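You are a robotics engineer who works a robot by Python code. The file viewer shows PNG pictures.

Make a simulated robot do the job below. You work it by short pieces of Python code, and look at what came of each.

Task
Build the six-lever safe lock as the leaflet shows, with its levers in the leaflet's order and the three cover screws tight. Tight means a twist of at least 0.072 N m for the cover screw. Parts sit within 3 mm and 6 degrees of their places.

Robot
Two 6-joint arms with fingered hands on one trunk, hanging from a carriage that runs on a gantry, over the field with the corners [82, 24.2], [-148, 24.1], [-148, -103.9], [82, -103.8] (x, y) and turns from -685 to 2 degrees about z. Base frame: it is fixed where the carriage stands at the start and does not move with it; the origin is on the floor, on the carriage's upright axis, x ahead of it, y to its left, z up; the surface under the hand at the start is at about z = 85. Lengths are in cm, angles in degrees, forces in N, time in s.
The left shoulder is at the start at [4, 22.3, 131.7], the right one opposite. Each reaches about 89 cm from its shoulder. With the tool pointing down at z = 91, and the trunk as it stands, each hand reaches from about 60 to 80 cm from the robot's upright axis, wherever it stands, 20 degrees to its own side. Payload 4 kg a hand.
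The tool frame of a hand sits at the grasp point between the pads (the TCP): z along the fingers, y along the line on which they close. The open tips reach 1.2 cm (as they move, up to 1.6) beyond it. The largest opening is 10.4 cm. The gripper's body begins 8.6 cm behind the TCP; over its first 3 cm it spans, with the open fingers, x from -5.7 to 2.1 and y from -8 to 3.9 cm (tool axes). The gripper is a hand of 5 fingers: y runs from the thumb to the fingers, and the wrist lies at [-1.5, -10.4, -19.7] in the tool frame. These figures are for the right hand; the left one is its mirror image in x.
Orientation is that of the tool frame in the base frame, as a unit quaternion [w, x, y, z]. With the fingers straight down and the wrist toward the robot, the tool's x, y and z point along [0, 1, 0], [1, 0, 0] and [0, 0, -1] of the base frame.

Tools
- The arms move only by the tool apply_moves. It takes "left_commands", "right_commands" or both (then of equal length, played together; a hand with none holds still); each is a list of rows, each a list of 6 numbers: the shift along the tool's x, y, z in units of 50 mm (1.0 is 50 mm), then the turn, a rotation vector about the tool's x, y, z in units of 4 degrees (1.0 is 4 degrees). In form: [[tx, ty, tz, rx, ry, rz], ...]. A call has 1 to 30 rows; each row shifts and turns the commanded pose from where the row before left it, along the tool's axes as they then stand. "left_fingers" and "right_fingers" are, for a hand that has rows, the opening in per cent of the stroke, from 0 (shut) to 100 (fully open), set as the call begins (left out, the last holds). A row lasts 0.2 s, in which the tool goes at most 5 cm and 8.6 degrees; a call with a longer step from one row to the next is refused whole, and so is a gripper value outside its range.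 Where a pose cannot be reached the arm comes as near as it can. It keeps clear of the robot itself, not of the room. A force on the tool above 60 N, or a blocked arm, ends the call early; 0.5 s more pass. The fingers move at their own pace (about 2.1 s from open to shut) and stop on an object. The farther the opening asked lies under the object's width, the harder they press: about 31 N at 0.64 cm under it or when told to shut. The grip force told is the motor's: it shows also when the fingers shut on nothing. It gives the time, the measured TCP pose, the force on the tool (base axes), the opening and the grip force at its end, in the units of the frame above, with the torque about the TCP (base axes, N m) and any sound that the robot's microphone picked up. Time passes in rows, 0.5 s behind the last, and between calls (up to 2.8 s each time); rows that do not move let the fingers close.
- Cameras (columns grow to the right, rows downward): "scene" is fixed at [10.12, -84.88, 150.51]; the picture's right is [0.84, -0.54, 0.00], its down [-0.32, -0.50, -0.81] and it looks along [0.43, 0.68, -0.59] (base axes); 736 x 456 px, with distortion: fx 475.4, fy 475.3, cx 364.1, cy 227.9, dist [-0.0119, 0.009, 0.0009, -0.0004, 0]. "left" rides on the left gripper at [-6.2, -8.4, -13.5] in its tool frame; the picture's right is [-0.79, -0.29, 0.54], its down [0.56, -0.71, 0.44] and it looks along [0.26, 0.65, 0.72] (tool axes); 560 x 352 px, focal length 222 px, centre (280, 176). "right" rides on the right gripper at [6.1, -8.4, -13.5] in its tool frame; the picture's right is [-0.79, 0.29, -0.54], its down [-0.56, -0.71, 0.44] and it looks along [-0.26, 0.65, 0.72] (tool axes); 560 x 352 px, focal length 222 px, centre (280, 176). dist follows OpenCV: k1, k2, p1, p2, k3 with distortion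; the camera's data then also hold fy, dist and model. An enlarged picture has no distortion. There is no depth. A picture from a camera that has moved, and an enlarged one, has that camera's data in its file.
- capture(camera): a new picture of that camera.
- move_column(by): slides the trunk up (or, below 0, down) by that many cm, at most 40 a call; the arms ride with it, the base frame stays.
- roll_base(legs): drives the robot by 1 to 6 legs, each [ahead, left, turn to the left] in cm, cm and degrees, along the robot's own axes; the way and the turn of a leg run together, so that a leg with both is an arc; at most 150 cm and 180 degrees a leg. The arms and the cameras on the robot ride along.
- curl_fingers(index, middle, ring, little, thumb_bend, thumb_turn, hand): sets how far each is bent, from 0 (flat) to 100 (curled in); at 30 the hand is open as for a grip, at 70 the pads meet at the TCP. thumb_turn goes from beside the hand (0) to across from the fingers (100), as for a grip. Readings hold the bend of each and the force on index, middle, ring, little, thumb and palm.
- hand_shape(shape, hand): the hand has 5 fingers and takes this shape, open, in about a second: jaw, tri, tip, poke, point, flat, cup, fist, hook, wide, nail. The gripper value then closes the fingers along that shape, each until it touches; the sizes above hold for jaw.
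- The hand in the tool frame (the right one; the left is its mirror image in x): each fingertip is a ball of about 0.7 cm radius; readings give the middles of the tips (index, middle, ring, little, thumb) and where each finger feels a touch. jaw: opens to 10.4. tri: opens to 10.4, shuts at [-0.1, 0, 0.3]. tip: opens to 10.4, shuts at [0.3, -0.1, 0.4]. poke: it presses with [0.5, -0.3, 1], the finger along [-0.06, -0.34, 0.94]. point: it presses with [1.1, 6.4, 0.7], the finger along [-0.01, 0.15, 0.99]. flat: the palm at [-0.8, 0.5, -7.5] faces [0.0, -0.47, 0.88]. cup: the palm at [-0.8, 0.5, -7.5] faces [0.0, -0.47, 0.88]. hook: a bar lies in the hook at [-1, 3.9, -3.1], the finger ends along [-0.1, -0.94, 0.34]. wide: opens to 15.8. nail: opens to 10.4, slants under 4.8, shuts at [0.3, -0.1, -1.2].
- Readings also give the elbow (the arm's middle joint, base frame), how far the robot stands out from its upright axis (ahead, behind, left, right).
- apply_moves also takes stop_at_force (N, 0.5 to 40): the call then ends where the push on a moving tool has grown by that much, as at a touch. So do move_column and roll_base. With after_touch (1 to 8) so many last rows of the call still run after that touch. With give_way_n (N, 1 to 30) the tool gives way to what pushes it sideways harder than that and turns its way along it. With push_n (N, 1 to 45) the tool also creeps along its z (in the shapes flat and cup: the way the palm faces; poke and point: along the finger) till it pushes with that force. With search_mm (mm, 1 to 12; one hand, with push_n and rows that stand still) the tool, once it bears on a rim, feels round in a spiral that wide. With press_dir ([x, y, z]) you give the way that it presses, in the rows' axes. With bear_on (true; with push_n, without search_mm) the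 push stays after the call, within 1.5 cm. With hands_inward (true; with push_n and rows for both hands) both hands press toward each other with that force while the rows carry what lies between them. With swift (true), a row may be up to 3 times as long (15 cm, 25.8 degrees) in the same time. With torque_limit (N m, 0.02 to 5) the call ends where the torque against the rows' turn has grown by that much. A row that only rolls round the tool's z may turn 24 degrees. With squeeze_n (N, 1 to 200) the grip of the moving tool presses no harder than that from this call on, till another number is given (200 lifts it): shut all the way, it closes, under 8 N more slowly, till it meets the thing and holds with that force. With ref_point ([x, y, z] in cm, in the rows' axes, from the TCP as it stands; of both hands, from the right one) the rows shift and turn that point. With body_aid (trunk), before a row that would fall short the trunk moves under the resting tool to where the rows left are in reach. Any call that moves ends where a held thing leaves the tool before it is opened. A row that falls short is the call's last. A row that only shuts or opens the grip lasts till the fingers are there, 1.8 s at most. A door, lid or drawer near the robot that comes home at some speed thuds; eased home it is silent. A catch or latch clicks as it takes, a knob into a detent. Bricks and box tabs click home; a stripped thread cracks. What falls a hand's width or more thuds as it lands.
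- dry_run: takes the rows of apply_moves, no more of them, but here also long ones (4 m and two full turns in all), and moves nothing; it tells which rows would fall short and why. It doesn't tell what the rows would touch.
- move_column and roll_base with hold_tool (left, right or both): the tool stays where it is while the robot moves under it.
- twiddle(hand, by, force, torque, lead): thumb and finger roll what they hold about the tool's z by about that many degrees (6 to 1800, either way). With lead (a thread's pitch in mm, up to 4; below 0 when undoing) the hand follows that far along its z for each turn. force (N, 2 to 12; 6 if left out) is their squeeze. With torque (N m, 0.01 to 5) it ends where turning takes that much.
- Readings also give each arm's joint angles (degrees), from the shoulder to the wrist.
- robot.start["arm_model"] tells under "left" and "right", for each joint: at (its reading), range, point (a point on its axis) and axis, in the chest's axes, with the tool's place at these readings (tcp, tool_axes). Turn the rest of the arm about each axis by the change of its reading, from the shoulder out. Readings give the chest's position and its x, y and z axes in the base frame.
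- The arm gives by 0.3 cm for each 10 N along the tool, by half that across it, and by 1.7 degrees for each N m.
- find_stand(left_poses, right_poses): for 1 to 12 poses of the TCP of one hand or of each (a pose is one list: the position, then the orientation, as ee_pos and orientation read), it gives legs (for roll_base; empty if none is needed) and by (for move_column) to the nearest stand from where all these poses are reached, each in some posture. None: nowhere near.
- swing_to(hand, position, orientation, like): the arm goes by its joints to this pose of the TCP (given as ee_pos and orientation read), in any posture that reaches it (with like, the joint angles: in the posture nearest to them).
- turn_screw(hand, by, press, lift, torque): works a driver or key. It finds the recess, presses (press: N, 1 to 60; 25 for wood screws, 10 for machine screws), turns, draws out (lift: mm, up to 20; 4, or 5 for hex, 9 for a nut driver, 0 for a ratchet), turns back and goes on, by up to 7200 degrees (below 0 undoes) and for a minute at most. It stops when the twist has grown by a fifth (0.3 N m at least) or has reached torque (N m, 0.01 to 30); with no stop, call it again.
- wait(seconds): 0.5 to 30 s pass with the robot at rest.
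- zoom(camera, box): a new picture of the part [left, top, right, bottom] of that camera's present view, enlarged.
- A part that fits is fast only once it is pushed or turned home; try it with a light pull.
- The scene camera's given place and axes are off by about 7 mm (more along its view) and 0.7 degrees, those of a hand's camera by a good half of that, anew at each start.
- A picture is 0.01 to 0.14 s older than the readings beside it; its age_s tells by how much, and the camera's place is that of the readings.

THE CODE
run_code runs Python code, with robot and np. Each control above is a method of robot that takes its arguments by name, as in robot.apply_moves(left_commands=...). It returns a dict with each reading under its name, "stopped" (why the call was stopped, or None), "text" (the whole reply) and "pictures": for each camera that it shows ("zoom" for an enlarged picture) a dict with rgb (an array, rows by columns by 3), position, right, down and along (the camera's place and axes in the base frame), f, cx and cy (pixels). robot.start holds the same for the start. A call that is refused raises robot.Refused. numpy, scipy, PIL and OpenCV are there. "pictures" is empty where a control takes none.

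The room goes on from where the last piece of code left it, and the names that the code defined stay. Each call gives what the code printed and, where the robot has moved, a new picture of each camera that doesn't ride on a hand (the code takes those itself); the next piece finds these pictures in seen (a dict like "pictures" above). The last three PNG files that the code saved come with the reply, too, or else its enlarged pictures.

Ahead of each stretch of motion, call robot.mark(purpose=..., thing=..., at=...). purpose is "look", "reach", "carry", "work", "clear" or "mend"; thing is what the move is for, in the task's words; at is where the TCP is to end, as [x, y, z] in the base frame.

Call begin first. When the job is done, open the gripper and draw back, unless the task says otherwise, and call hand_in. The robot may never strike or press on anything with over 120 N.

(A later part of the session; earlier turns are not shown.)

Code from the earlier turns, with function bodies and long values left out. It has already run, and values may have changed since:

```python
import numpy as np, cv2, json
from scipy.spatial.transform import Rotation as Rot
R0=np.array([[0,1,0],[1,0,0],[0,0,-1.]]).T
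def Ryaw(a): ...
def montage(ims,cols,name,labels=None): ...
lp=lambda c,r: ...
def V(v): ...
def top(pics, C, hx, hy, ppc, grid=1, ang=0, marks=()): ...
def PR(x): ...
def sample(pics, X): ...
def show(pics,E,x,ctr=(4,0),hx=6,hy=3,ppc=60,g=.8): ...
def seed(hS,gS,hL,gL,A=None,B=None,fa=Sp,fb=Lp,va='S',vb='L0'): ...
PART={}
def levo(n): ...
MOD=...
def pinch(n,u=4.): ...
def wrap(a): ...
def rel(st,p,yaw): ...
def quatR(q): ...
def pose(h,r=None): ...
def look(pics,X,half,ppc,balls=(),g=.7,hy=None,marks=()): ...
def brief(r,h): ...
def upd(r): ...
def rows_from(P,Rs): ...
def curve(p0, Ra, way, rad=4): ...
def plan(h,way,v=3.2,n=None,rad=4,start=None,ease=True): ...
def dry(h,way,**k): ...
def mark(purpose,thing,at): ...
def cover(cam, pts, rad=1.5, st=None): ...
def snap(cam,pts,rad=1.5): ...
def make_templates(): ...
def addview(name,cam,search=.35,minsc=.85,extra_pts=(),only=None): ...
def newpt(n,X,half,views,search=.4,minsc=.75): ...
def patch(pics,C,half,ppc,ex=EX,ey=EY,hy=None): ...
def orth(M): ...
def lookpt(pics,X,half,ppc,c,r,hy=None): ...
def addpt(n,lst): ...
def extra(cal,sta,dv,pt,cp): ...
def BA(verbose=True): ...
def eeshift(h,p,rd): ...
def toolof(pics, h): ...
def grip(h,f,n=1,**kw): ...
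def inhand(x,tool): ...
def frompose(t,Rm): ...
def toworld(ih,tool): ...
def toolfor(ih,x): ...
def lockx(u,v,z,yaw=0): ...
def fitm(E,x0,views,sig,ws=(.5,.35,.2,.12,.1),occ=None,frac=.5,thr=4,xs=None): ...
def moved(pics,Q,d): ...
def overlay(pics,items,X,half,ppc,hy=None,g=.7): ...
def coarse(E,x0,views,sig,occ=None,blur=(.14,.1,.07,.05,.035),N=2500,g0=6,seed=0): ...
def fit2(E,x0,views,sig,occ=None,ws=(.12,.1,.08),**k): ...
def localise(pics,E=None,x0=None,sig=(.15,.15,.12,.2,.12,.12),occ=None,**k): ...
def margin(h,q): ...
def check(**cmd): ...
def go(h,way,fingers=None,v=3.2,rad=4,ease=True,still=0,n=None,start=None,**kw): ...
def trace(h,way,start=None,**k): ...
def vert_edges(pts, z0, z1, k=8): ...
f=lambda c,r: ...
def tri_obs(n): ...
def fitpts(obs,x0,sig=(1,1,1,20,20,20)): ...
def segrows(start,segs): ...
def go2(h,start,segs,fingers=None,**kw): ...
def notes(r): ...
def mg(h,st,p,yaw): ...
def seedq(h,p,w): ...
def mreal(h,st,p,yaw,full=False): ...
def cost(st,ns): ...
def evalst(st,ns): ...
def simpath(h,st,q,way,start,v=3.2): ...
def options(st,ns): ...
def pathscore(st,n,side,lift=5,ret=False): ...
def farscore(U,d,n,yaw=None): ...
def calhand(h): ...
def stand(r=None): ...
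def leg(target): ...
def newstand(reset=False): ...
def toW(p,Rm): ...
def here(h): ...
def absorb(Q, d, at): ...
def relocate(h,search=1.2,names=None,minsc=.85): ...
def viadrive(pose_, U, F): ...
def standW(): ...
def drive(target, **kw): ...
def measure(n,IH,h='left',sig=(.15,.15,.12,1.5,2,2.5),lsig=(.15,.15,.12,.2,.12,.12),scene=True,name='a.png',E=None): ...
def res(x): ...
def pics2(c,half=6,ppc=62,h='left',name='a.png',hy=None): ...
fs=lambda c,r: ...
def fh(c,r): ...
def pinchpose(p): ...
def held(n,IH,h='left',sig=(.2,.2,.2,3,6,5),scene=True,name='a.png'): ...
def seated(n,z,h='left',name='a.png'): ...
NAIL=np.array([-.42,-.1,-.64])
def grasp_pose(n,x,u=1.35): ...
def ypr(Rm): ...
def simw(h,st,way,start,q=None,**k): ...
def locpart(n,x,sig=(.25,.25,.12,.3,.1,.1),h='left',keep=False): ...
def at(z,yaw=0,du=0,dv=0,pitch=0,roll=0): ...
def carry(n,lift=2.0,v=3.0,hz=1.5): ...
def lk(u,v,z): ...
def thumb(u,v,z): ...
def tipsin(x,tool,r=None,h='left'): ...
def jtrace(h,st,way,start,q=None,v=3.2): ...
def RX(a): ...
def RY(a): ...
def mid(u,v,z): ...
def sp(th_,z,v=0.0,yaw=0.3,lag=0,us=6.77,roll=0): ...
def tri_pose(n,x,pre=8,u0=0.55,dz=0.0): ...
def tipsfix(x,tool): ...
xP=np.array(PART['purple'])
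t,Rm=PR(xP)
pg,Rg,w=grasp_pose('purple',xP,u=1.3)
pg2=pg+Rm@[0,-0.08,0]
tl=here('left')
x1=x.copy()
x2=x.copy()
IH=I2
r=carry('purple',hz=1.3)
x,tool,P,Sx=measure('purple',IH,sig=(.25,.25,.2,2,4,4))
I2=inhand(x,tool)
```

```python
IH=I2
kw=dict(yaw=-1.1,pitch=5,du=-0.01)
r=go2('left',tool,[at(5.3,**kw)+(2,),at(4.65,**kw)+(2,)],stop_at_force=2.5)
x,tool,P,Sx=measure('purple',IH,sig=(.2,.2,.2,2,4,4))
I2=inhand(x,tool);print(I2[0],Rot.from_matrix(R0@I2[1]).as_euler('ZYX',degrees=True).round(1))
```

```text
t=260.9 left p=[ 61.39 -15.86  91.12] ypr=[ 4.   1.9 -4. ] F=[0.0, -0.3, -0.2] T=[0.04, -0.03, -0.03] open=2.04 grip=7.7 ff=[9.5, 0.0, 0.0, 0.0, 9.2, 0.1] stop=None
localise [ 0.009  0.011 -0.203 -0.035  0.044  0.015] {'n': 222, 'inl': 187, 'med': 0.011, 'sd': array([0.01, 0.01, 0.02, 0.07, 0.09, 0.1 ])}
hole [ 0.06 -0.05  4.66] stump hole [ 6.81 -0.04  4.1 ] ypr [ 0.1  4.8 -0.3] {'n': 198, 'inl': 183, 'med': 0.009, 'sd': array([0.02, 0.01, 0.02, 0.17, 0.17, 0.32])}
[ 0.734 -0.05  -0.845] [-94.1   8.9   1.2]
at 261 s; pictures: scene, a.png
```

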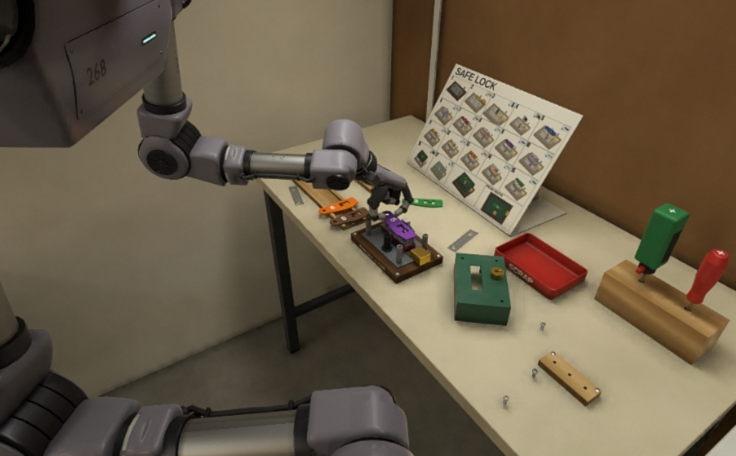

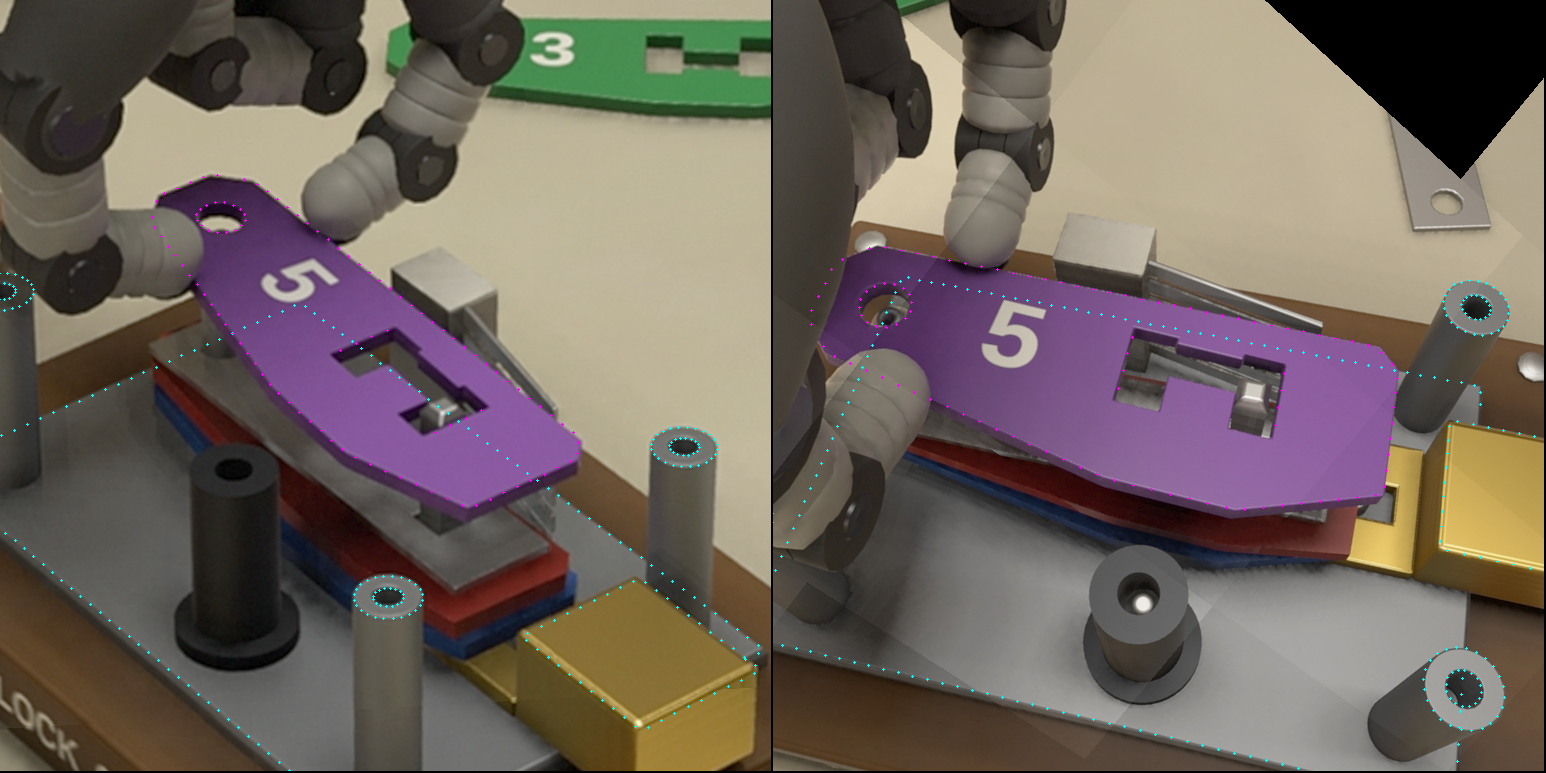

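```python
IH=I2
segs=[at(4.1,du=.03,yaw=-.3,pitch=3)+(2,),at(2.85,du=.03,yaw=-.3,pitch=0.5)+(3,)]
r=go2('left',tool,segs,stop_at_force=3)
x,tool,P,Sx=measure('purple',IH,sig=(.2,.2,.3,2,5,4))
```

```text
t=262.3 left p=[ 61.52 -16.06  89.48] ypr=[ 3.4  1.9 -8.1] F=[-1.0, 1.1, -0.4] T=[0.02, 0.01, 0.01] open=2.05 grip=8.1 ff=[9.2, 0.1, 0.0, 0.1, 9.7, 0.1] stop=None
localise [ 0.019 -0.109 -0.063 -0.078  0.033 -0.017] {'n': 252, 'inl': 204, 'med': 0.014, 'sd': array([0.01, 0.01, 0.02, 0.07, 0.09, 0.09])}
hole [ 0.07 -0.01  2.91] stump hole [6.83 0.02 2.72] ypr [ 0.2  1.5 -0.3] {'n': 192, 'inl': 171, 'med': 0.011, 'sd': array([0.02, 0.01, 0.02, 0.18, 0.18, 0.31])}
at 262 s; pictures: scene, a.png
```

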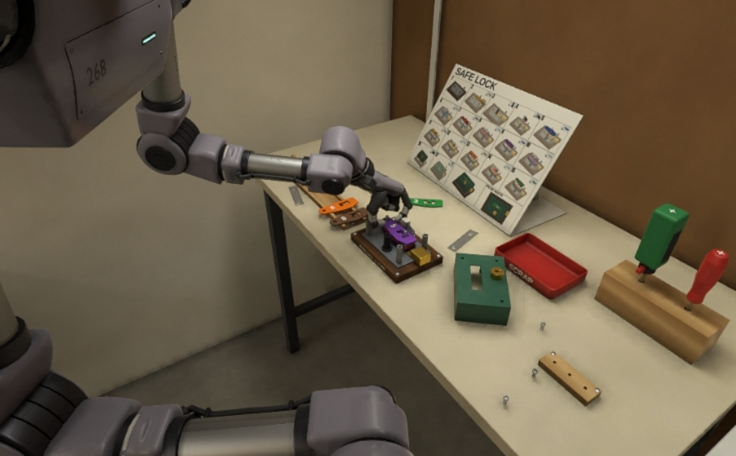

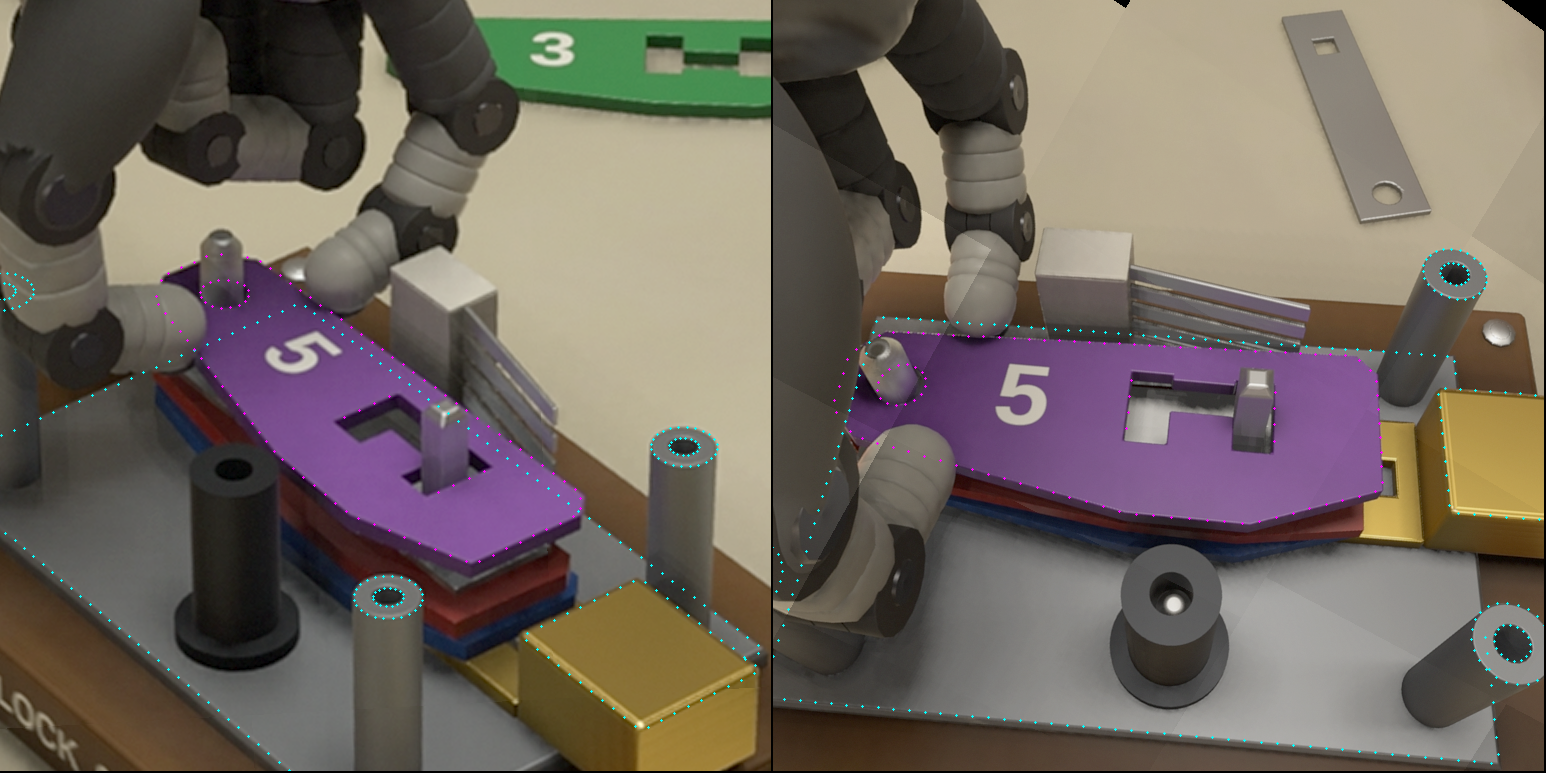

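```python
mark('clear','purple lever 5',tool[0])
r=grip('left',34)
xs,tool=seated('purple',2.08)
t,Rm=PR(PART['C']);Sx=snap('scene',[t+Rm@[3,0,0]],9)
montage([look(Sx,t+Rm@[3,0,0],8,45),top(V('L0'),np.array([51,12,85.05]),8,8,45)],2,'b.png')
```

```text
t=263.8 left p=[ 61.53 -16.07  89.52] ypr=[ 3.4  1.9 -8.1] F=[0.7, -0.1, -0.2] T=[-0.01, -0.01, 0.0] open=3.51 grip=0.1 ff=[0.0, 0.0, 0.1, 0.0, 0.0, 0.1] stop=None
tips [[-0.8, 2.38, -1.14], [1.01, -0.34, -4.86], [2.58, -0.68, -5.5], [4.19, -0.87, -6.26], [0.01, -2.55, -1.35]]
localise [ 0.026 -0.103 -0.055 -0.146  0.04  -0.024] {'n': 239, 'inl': 202, 'med': 0.01, 'sd': array([0.01, 0.01, 0.02, 0.07, 0.1 , 0.09])}
want z 2.08 hole [ 0.   -0.04  2.09] stump hole [ 6.77 -0.02  2.04] ypr [0.1 0.4 0.7] {'n': 189, 'inl': 175, 'med': 0.01, 'sd': array([0.02, 0.01, 0.02, 0.17, 0.16, 0.33])}
at 264 s; pictures: scene, a.png, b.png
```

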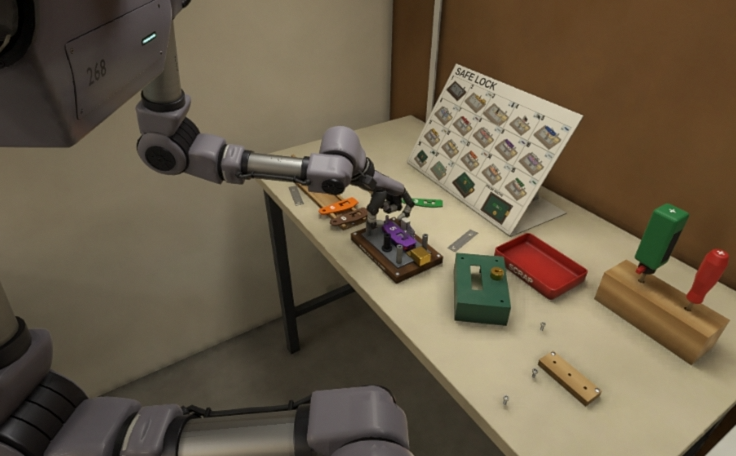

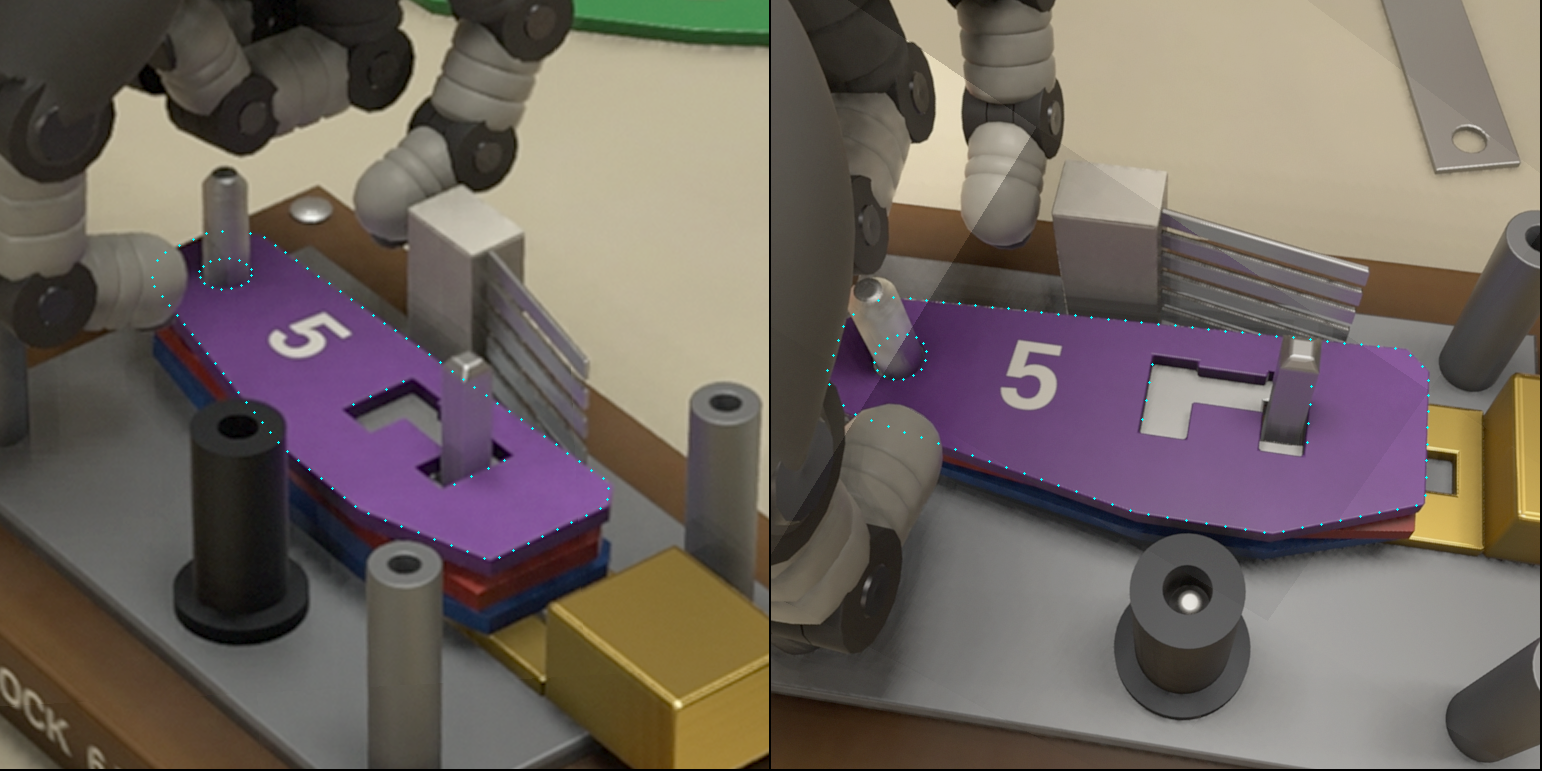

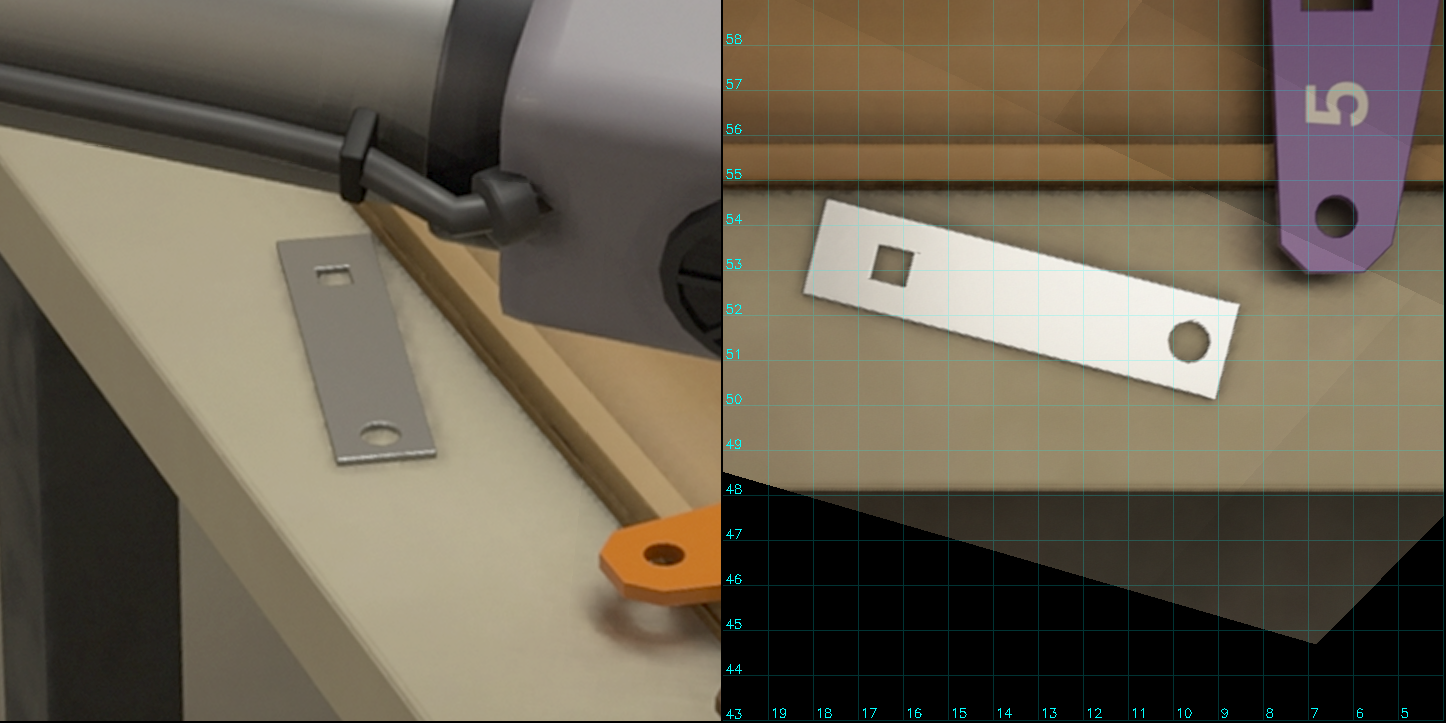

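```python
xC=np.array(PART['C']);t,Rm=PR(xC)
c0=t+Rm@[3.83,0,0];print(c0)
d=np.array([49.55-c0[0],0,0]);xe=xC.copy();xe[:3]+=d
pg,Rg,w=grasp_pose('C',xe,u=3.9);yg=ypr(Rg)[0]-360;print(pg,yg)
Rd=Ryaw(yg)@RX(10);print(ypr(Rd),(Rd@[0,1,0]).round(2))
th=np.array([-0.04,-5.2,0.3]);hov=(c0+[0,0,0.65+2.0]-Rd@th,Rd,yg)
up=(tool[0]+[0,.3,3.6],Ryaw(0))
for xm,ym,zm in[(56,0,94),(60,2,94),(52,-2,94),(56,0,91)]:
    way=[up+(0,),(np.array([xm,ym,zm]),Ryaw(-90),-90),(hov[0]+[0,0,3],Ryaw(yg),yg),hov]
    way2=[(hov[0]+[0,0,-2],Rd,yg),(hov[0]+[0,0,-2]+d,Rd,yg),(pg+[0,0,1.5],Rg,yg),(pg,Rg,yg)]
    print(simw('left',standW(),way,tool),simw('left',standW(),way+way2,tool))
```

```text
[52.363 13.389 85.236]
[49.434 13.046 84.376] -184.55203942673083
[175.448  10.      0.   ] [-0.98  0.08 -0.17]
(array([ -47.,   58.,  103.,   68.,  -72., -145.]), np.float64(10.8), 10, 42) (array([ -25.,   45.,   85.,   62.,  -95., -157.]), np.float64(10.3), 9, 35)
(array([ -47.,   58.,  103.,   68.,  -72., -145.]), np.float64(18.2), 16, 31) (array([ -25.,   45.,   85.,   62.,  -95., -157.]), np.float64(14.7), 16, 30)
(array([-66.,  93.,  90., -69.,  37.,  14.]), -9, 3, 57) (array([-66., 109.,  83., -31.,  38., -12.]), -9, 5, 39)
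(array([ -47.,   58.,  103.,   68.,  -72., -145.]), np.float64(18.2), 24, 19) (array([ -25.,   45.,   85.,   62.,  -95., -157.]), np.float64(14.7), 24, 19)
at 264 s; pictures: none, as the robot has not moved
```

```python
d=np.array([49.92-c0[0],0,0])
best=None
for xm in(56,59,62):
  for ym in(0,4):
    way=[(np.array([xm,ym,90.7]),Ryaw(-90),-90),(hov[0]+[0,0,2.5],Ryaw(yg),yg),hov]
    s=simw('left',standW(),[up+(0,)]+way,tool)
    if s[1]>8 and(best is None or s[3]<best[0]):best=(s[3],way,s,xm,ym)
print(best[2:]);way=best[1]
mark('clear','purple lever 5',up[0])
r=go2('left',tool,[up+(3,)])
tool=here('left');mark('reach','spacer',hov[0]-[0,0,2])
way=[(np.array([60.5,-9,93]),Ryaw(-25),-25)]+way
print(len(plan('left',way,v=3.2,start=tool)[0]))
r=go('left',way,start=tool,fingers=85,v=3.2)
P,tool=locpart('C',xC,sig=(.4,.4,.12,.4,.1,.1))
montage([overlay(P,[(MOD['C'],xC)],t+Rm@[3.5,0,0],8,45),top(P,np.array([51,13,85.02]),7,7,45)],2,'a.png');tipsin(xC,tool)
```

```text
((array([ -47.,   58.,  103.,   68.,  -72., -145.]), np.float64(18.2), 31, 17), 62, 0)
t=264.9 left p=[ 61.68 -15.6   93.16] ypr=[-0.2 -0.2  0. ] F=[0.9, 0.2, 0.7] T=[0.03, 0.02, 0.01] open=3.51 grip=0.1 ff=[0.1, 0.0, 0.0, 0.0, 0.1, 0.0] stop=None
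28
t=271.1 left p=[47.11 13.81 87.31] ypr=[175.1  10.   -0.2] F=[-0.3, 0.0, 0.7] T=[0.0, 0.02, -0.01] open=8.95 grip=0.1 ff=[0.1, 0.1, 0.0, 0.1, 0.1, 0.0] stop=None

localise [-0.111 -0.032 -0.092  0.061  0.001  0.001] {'n': 94, 'inl': 86, 'med': 0.006, 'sd': array([0.01, 0.02, 0.05, 0.15, 0.1 , 0.1 ])}
tips in part [[3.13, 10.05, 0.78], [1.91, 5.33, 6.79], [3.98, 0.07, 2.67]]
at 271 s; pictures: scene, a.png
```

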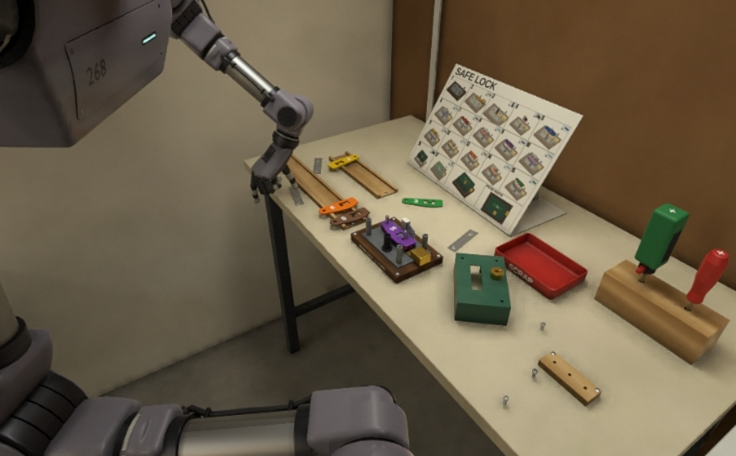

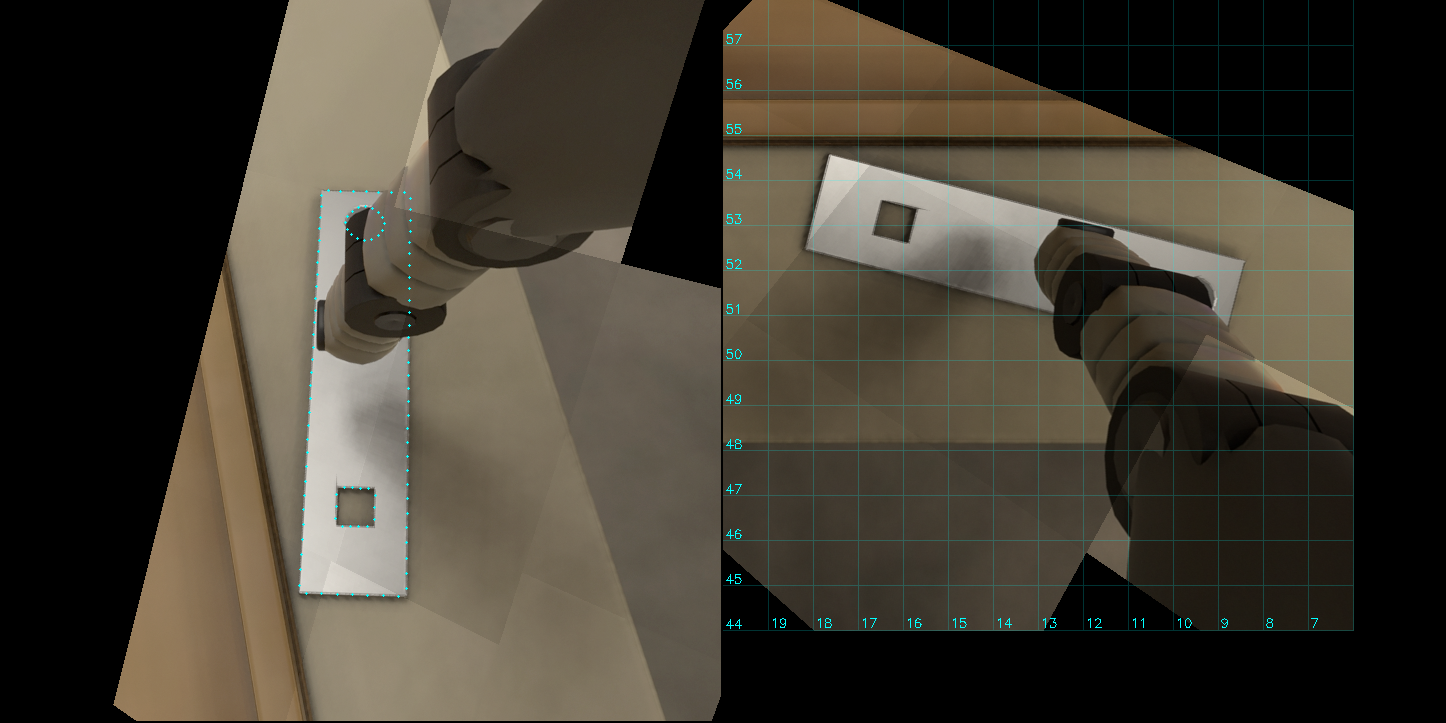

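```python
p1=c0+[0,0,0.6]-Rd@th
r=go2('left',tool,[(p1+[0,0,.55],Rd,2),(p1-[0,0,.4],Rd,3)],stop_at_force=2.0)
tl=here('left');print('thumb',(tl[0]+tl[1]@th).round(2))
if r['stopped']:
    mark('work','spacer',tl[0]+d)
    r=go2('left',tl,[(tl[0],tl[1],1),(tl[0]+d,tl[1],4)],push_n=3.5,press_dir=list(tl[1].T@[0,0,-1.]))
    x0=xC.copy();x0[:3]+=d
    P=snap('left',[x0[:3]+[a,u,0] for u in(0,3,6,9) for a in(-1,3)],3);tool=toolof(P,'left');Sx=snap('scene',[x0[:3]+[0,4,0]],7)
    x,info=fit2(MOD['C'],x0,[P],(.6,.5,.05,5,.2,.2));print(x.round(2),info)
    montage([overlay(Sx,[(MOD['C'],x)],x[:3]+[0,3,0],8,45),top(P,np.array([51,13,85.02]),7,7,45)],2,'a.png');tipsin(x,tool)
```

```text
t=272.9 left p=[47.16 13.76 85.32] ypr=[175.5  10.1  -0.1] F=[-1.0, -1.1, 1.2] T=[0.0, -0.05, -0.01] open=8.95 grip=0.1 ff=[0.0, 0.0, 0.0, 0.0, 1.3, 0.0] stop=stopped in row 5 (left hand): the force on the tool changed by as much as was asked; the commanded pose now lies on the row's line, as far along as the tool got
stopped in row 5 (left hand): the force on the tool changed by as much as was asked; the commanded pose now lies on the row's line, as far along as the tool got
thumb [52.35 13.28 85.9 ]
t=274.3 left p=[44.62 13.74 85.12] ypr=[175.5  10.2  -0.2] F=[0.5, -0.2, 1.9] T=[0.02, -0.05, 0.03] open=8.73 grip=0.1 ff=[0.0, 0.0, 0.0, 0.0, 1.0, 0.1] stop=None
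[50.62  9.71 85.21 72.07 -0.02  0.  ] {'n': 68, 'inl': 49, 'med': 0.025, 'sd': array([0.03, 0.02, 0.04, 0.31, 0.2 , 0.2 ])}
tips in part [[1.81, 11.72, -1.56], [0.92, 6.95, 4.48], [3.22, 1.81, 0.36]]
at 274 s; pictures: scene, a.png
```

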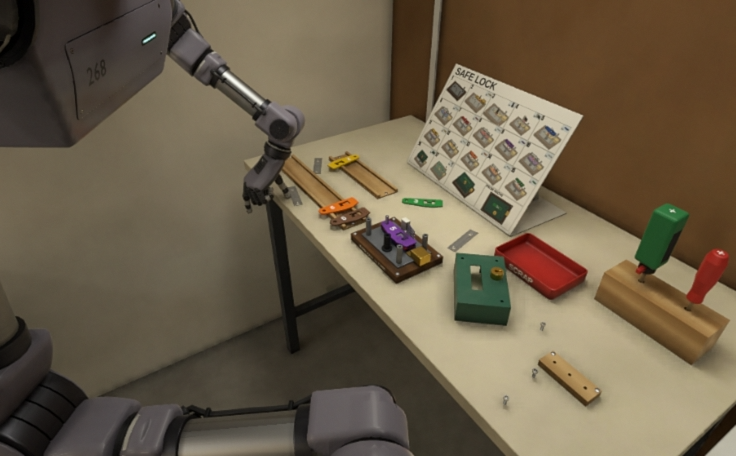

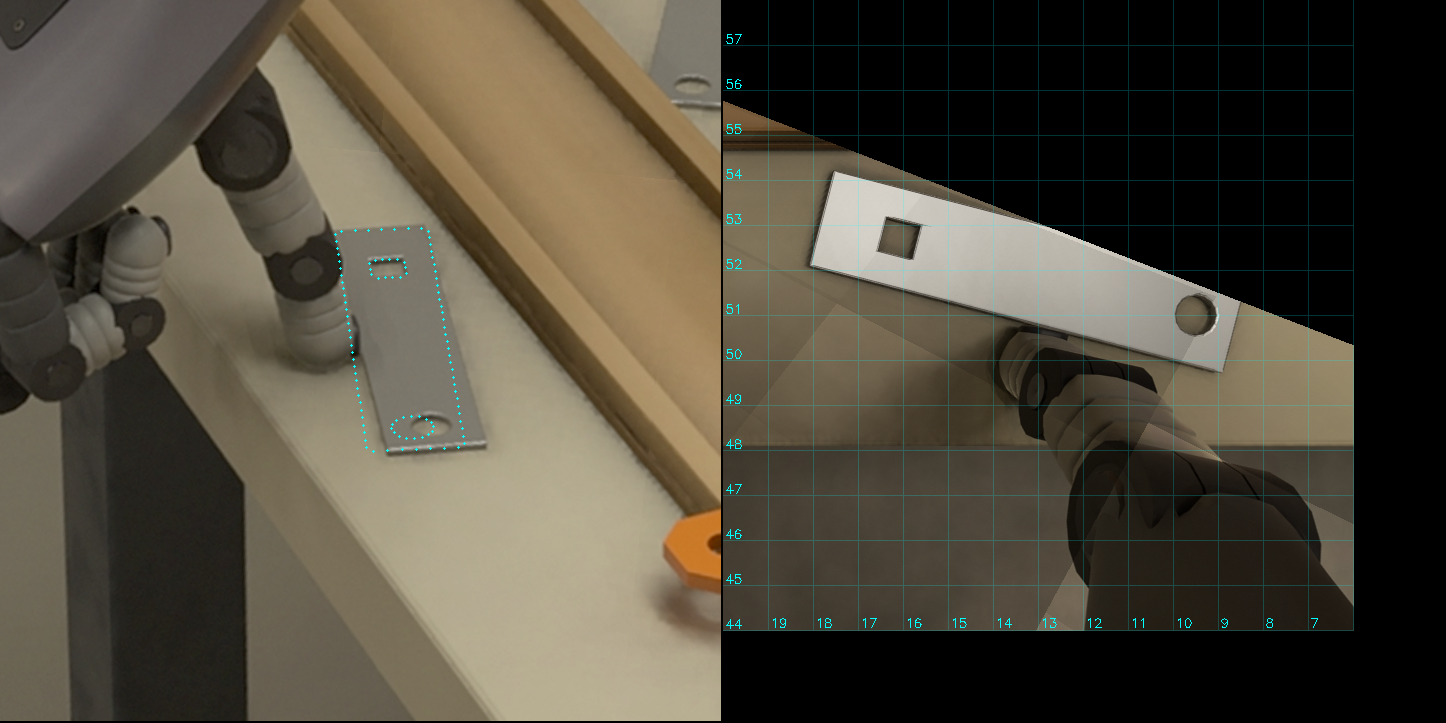

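```python
x,info=fit2(MOD['C'],np.array([51.0,9.55,85.23,75.5,0,0]),[P],(.3,.3,.05,2,.2,.2));print(x.round(2),info)
xC=x.copy();t,Rm=PR(xC);c0=t+Rm@[3.83,-0.2,0];d=np.array([49.92-(t+Rm@[3.83,0,0])[0],0,0]);print(d)
p1=c0+[0,0,0.6]-Rd@th;mark('mend','spacer',p1+d)
r=go2('left',tool,[(tool[0]+[0.1,0,.75],Rd,1),(p1+[0,0,.55],Rd,2),(p1-[0,0,.5],Rd,3)],stop_at_force=5.0)
tl=here('left');print('thumb',(tl[0]+tl[1]@th).round(2))
if r['stopped']:
    r=go2('left',tl,[(tl[0],tl[1],3),(tl[0]+d*.1,tl[1],1),(tl[0]+d*1.05,tl[1],5)],push_n=5.5,press_dir=list(tl[1].T@[0,0,-1.]))
    x0=xC.copy();x0[:3]+=d
    P=snap('left',[x0[:3]+[a,u,0] for u in(0,3,6,9) for a in(-1,3)],3);tool=toolof(P,'left');Sx=snap('scene',[x0[:3]+[0,4,0]],7)
    x,info=fit2(MOD['C'],x0,[P],(.6,.5,.05,5,.2,.2));print(x.round(2),info)
    montage([overlay(Sx,[(MOD['C'],x)],x[:3]+[0,3,0],8,45),top(P,np.array([51,13,85.02]),7,7,45)],2,'a.png');tipsin(x,tool)
```

```text
[51.02  9.58 85.15 75.5  -0.01  0.01] {'n': 86, 'inl': 86, 'med': 0.013, 'sd': array([0.02, 0.02, 0.03, 0.17, 0.2 , 0.2 ])}
[-2.056  0.     0.   ]
t=276.7 left p=[46.93 13.67 85.18] ypr=[175.6  10.1   0.3] F=[1.1, -0.4, 2.2] T=[-0.05, -0.11, 0.0] open=8.72 grip=0.1 ff=[0.1, 0.0, 0.1, 0.0, 2.0, 0.0] stop=stopped in row 6 (left hand): the force on the tool changed by as much as was asked; the commanded pose now lies on the row's line, as far along as the tool got
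stopped in row 6 (left hand): the force on the tool changed by as much as was asked; the commanded pose now lies on the row's line, as far along as the tool got
thumb [52.14 13.21 85.74]
t=279.0 left p=[44.94 13.69 84.96] ypr=[175.9  10.5   0.2] F=[2.2, -0.2, 5.2] T=[-0.01, -0.27, 0.01] open=8.72 grip=0.1 ff=[0.0, 0.0, 0.1, 0.0, 5.1, 0.0] stop=None
[49.04  9.53 85.2  75.26  0.03  0.01] {'n': 95, 'inl': 88, 'med': 0.007, 'sd': array([0.01, 0.02, 0.03, 0.16, 0.19, 0.2 ])}
tips in part [[2.93, 9.86, -1.43], [1.82, 5.19, 4.64], [3.84, -0.24, 0.53]]
at 279 s; pictures: scene, a.png
```

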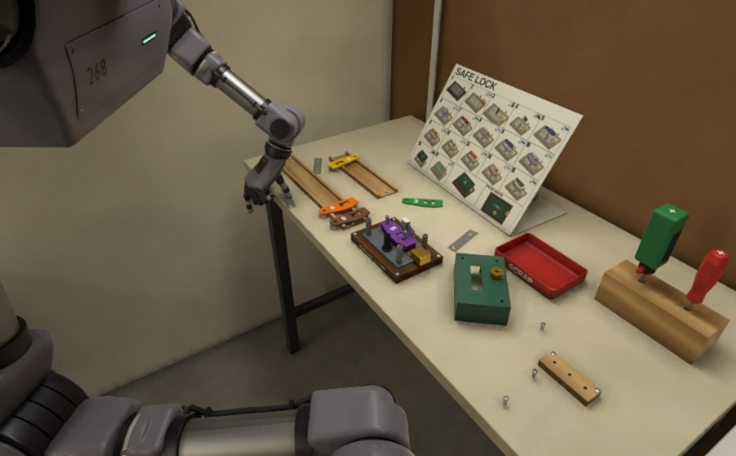

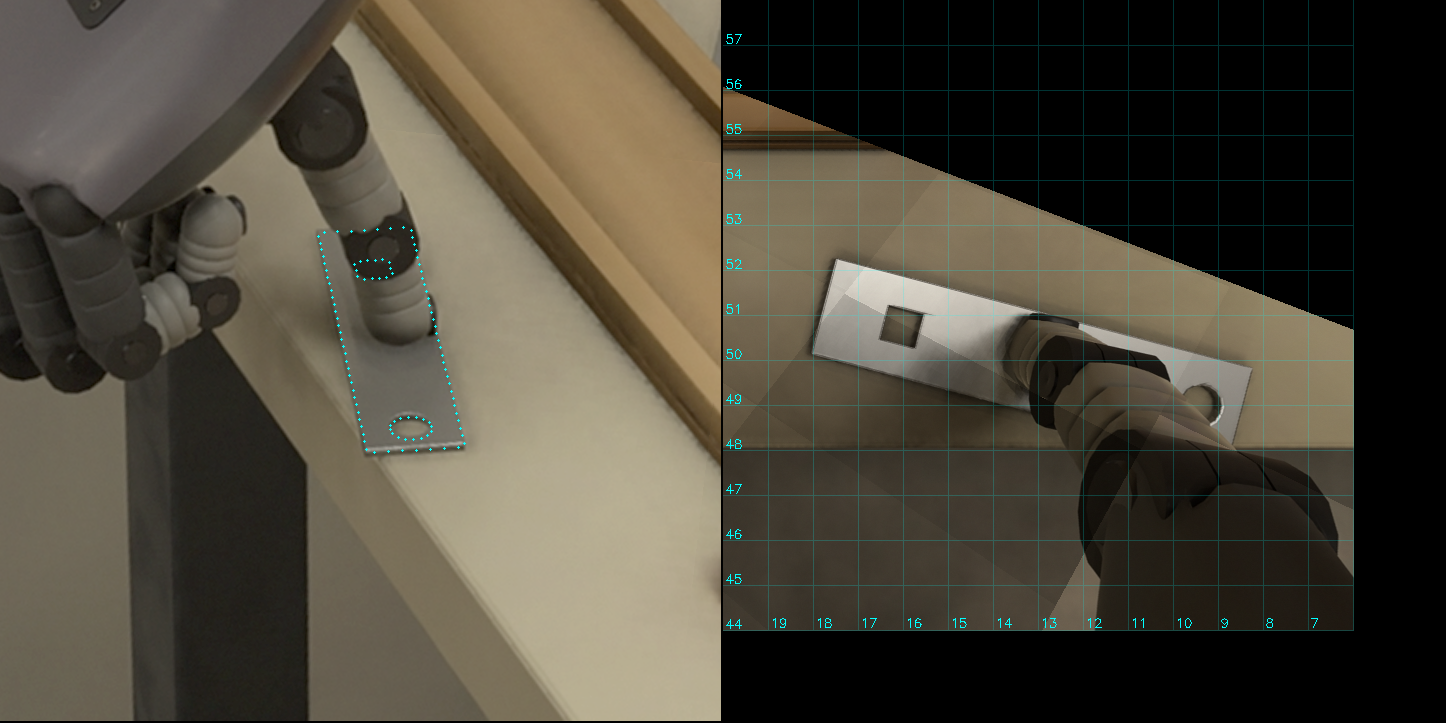

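```python
PART['C']=xC=x.copy();xC[2]=85.24;t,Rm=PR(xC)
pg,Rg,w=grasp_pose('C',xC,u=4.0);pre=pg+[0,0,1.3]
thw=tool[0]+tool[1]@th;R1_=Ryaw(175.5)@RX(3)
segs=[(thw+[0,0,1.5]-R1_@th,R1_,2),(pre+[-1.2,0,1.0],Rg,3),(pre,Rg,2)]
print(simw('left',standW(),[s[:2] for s in segs]+[(pg,Rg)],tool),[s[0].round(1) for s in segs])
mark('reach','spacer',pg)
r=go2('left',tool,segs,fingers=29)
P,tool=locpart('C',xC,sig=(.3,.3,.12,.4,.1,.1));Sx=snap('scene',[t+Rm@[3,0,0]],7)
montage([overlay(v,[(MOD['C'],xC)],t+Rm@[3.8,0,0],6,62) for v in (Sx,P)],2,'a.png');tipsin(xC,tool)
```

```text
(array([ -24.,   44.,   84.,   62.,  -96., -158.]), np.float64(14.0), 82, 10) [array([44.9, 13.6, 87.3]), array([48.7, 13. , 86.7]), array([49.9, 13. , 85.7])]
t=281.0 left p=[49.64 13.12 85.5 ] ypr=[175.1  -0.3  -0.1] F=[0.3, 1.2, -0.3] T=[-0.01, 0.03, 0.01] open=3.08 grip=0.0 ff=[0.0, 0.1, 0.0, 0.0, 0.1, 0.0] stop=None
localise [-0.717  0.246  0.117 -0.529  0.017  0.008] {'n': 70, 'inl': 67, 'med': 0.012, 'sd': array([0.05, 0.02, 0.08, 0.23, 0.1 , 0.1 ])}
tips in part [[3.97, 1.61, 1.37], [2.67, -1.14, 4.88], [4.11, -2.68, 1.59]]
at 281 s; pictures: scene, a.png
```

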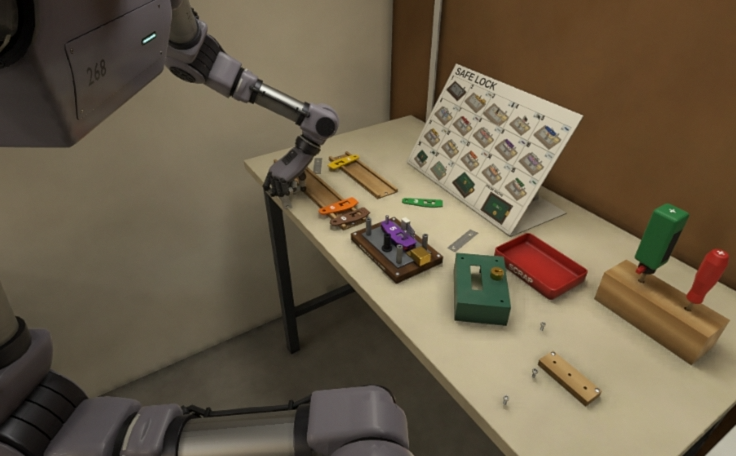

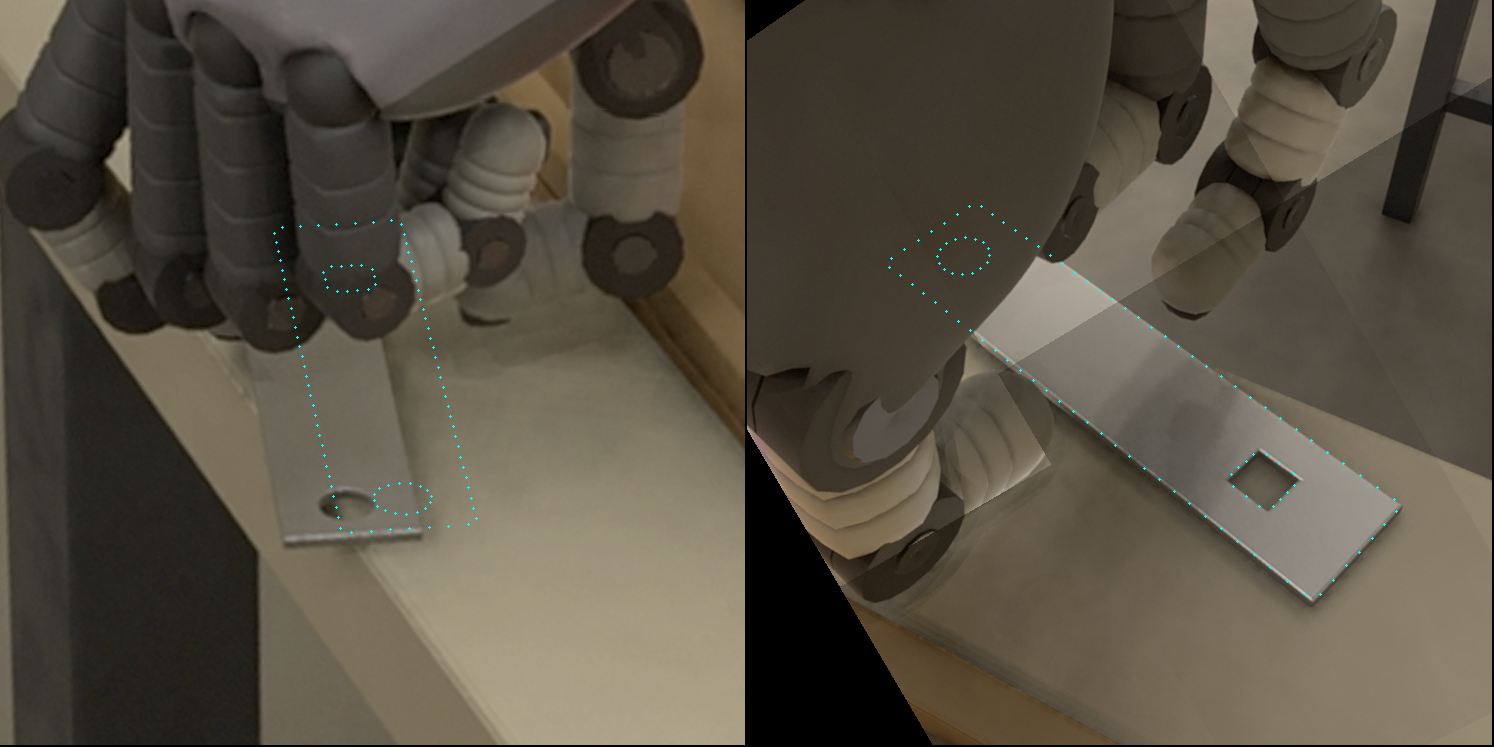

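```python
P,tool=locpart('C',xC,sig=(1,1,.12,1.5,.1,.1));tipsin(xC,tool)
Rg2=Rg@RX(-1.5);print((Rg2@[0,1,0]).round(3))
pg2=pg+Rg@NAIL-Rg2@NAIL
r=go2('left',tool,[(pg2+[0,0,.6],Rg2,2),(pg2-[0,0,.35],Rg2,3)],stop_at_force=2.5)
P,tool=locpart('C',xC,sig=(1,1,.12,1.5,.1,.1));tipsin(xC,tool);print(tool[0]-pg2,r['left_touch'])
Sx=snap('scene',[t+Rm@[3,0,0]],7)
montage([look(v,t+Rm@[3.8,0,0],5,70) for v in (Sx,P)],2,'a.png')
```

```text
localise [-0.763  0.25   0.083 -0.81  -0.002  0.009] {'n': 70, 'inl': 69, 'med': 0.011, 'sd': array([0.06, 0.02, 0.08, 0.25, 0.1 , 0.1 ])}
tips in part [[3.97, 1.58, 1.41], [2.69, -1.17, 4.92], [4.13, -2.71, 1.62]]
[-0.996  0.084  0.026]
t=282.7 left p=[49.12 13.24 84.57] ypr=[174.   -1.3  -0.1] F=[-0.5, 0.8, 1.8] T=[-0.03, -0.01, 0.03] open=2.98 grip=0.0 ff=[0.0, 0.1, 0.1, 0.0, 1.5, 0.1] stop=stopped in row 5 (left hand): the force on the tool changed by as much as was asked; the commanded pose now lies on the row's line, as far along as the tool got
stopped in row 5 (left hand): the force on the tool changed by as much as was asked; the commanded pose now lies on the row's line, as far along as the tool got
localise [-0.825  0.135  0.071 -0.748 -0.002  0.007] {'n': 66, 'inl': 62, 'med': 0.011, 'sd': array([0.06, 0.02, 0.08, 0.31, 0.1 , 0.1 ])}
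tips in part [[4.09, 2.18, 0.52], [2.69, -0.73, 3.97], [4.07, -2.27, 0.48]]
[0.067 0.02  0.096] [None, None, None, None, [-0.47, -1.89, -0.5]]
at 283 s; pictures: scene, a.png
```

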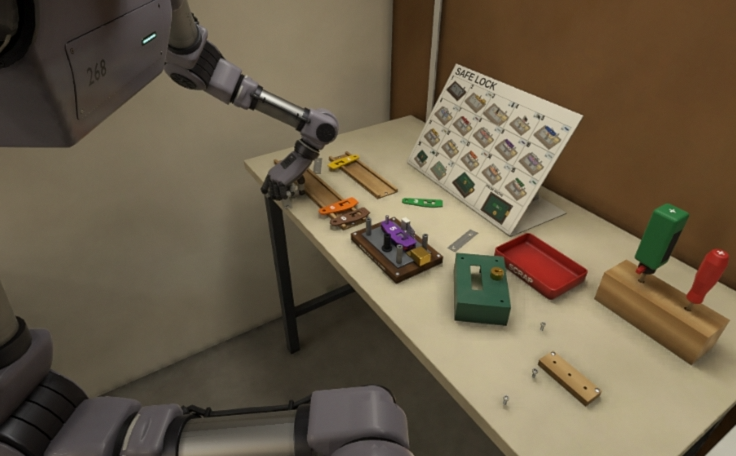

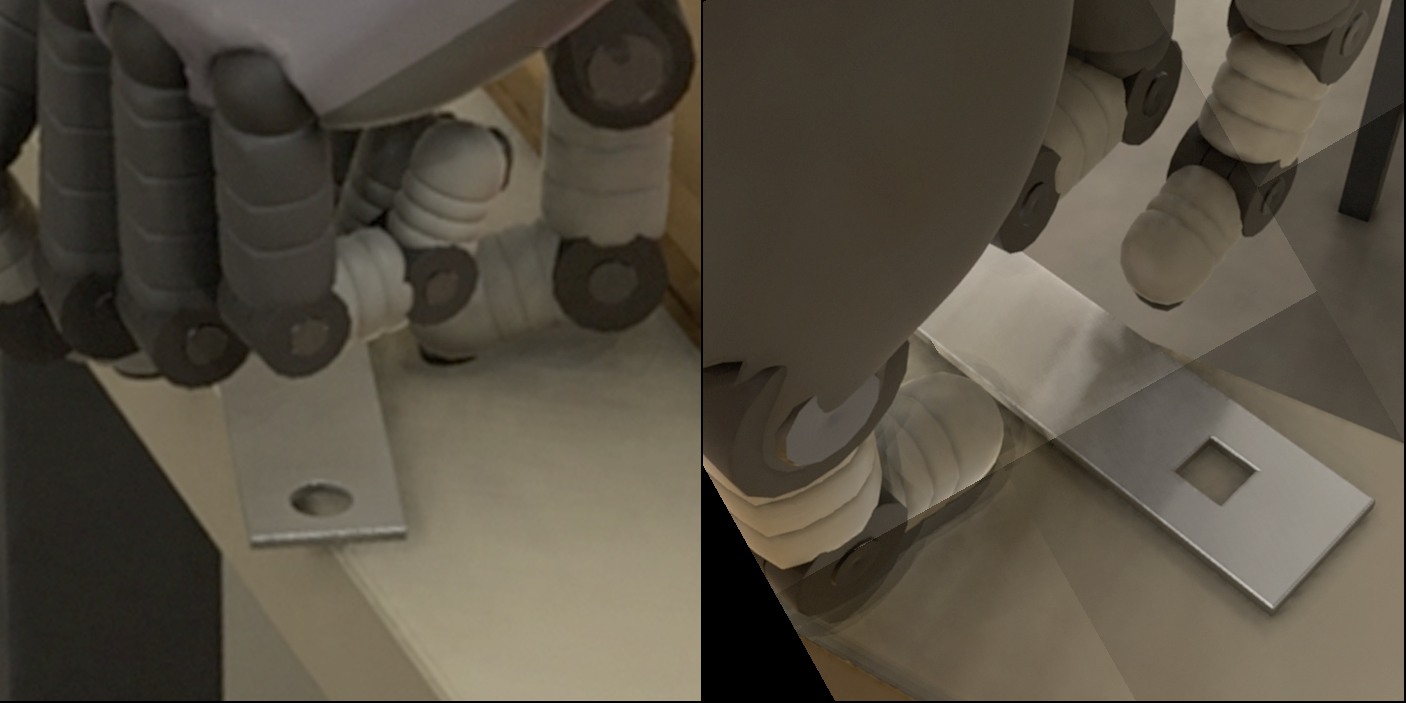

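```python
IH=inhand(xC,tool)
r=grip('left',0,n=3,squeeze_n=5,push_n=1.5)
x,IH,tool=held('C',IH,sig=(.25,.25,.12,3,2,3),name='b.png');tipsin(x,tool)
```

```text
t=284.5 left p=[49.14 13.24 84.59] ypr=[174.   -1.3  -0.1] F=[0.1, 0.0, 2.1] T=[0.0, -0.03, -0.04] open=1.45 grip=4.8 ff=[5.1, 0.0, 0.1, 0.0, 6.3, 0.0] stop=None
tips [[-0.69, 1.35, -1.05], [1.01, -0.32, -5.51], [2.71, -0.62, -6.19], [4.25, -0.96, -6.72], [-0.18, -1.79, -1.3]]
world [48.43  9.55 85.27 74.62  1.33  1.75] {'n': 139, 'inl': 119, 'med': 0.014, 'sd': array([0.01, 0.01, 0.01, 0.15, 0.16, 0.8 ])}
in hand [ 3.638  0.415 -0.687] [] [-99.5   1.1   0.5]
tips in part [[4.11, 1.64, 0.43], [2.62, -0.25, 4.88], [4.12, -1.54, 0.71]]
at 285 s; pictures: scene, b.png
```

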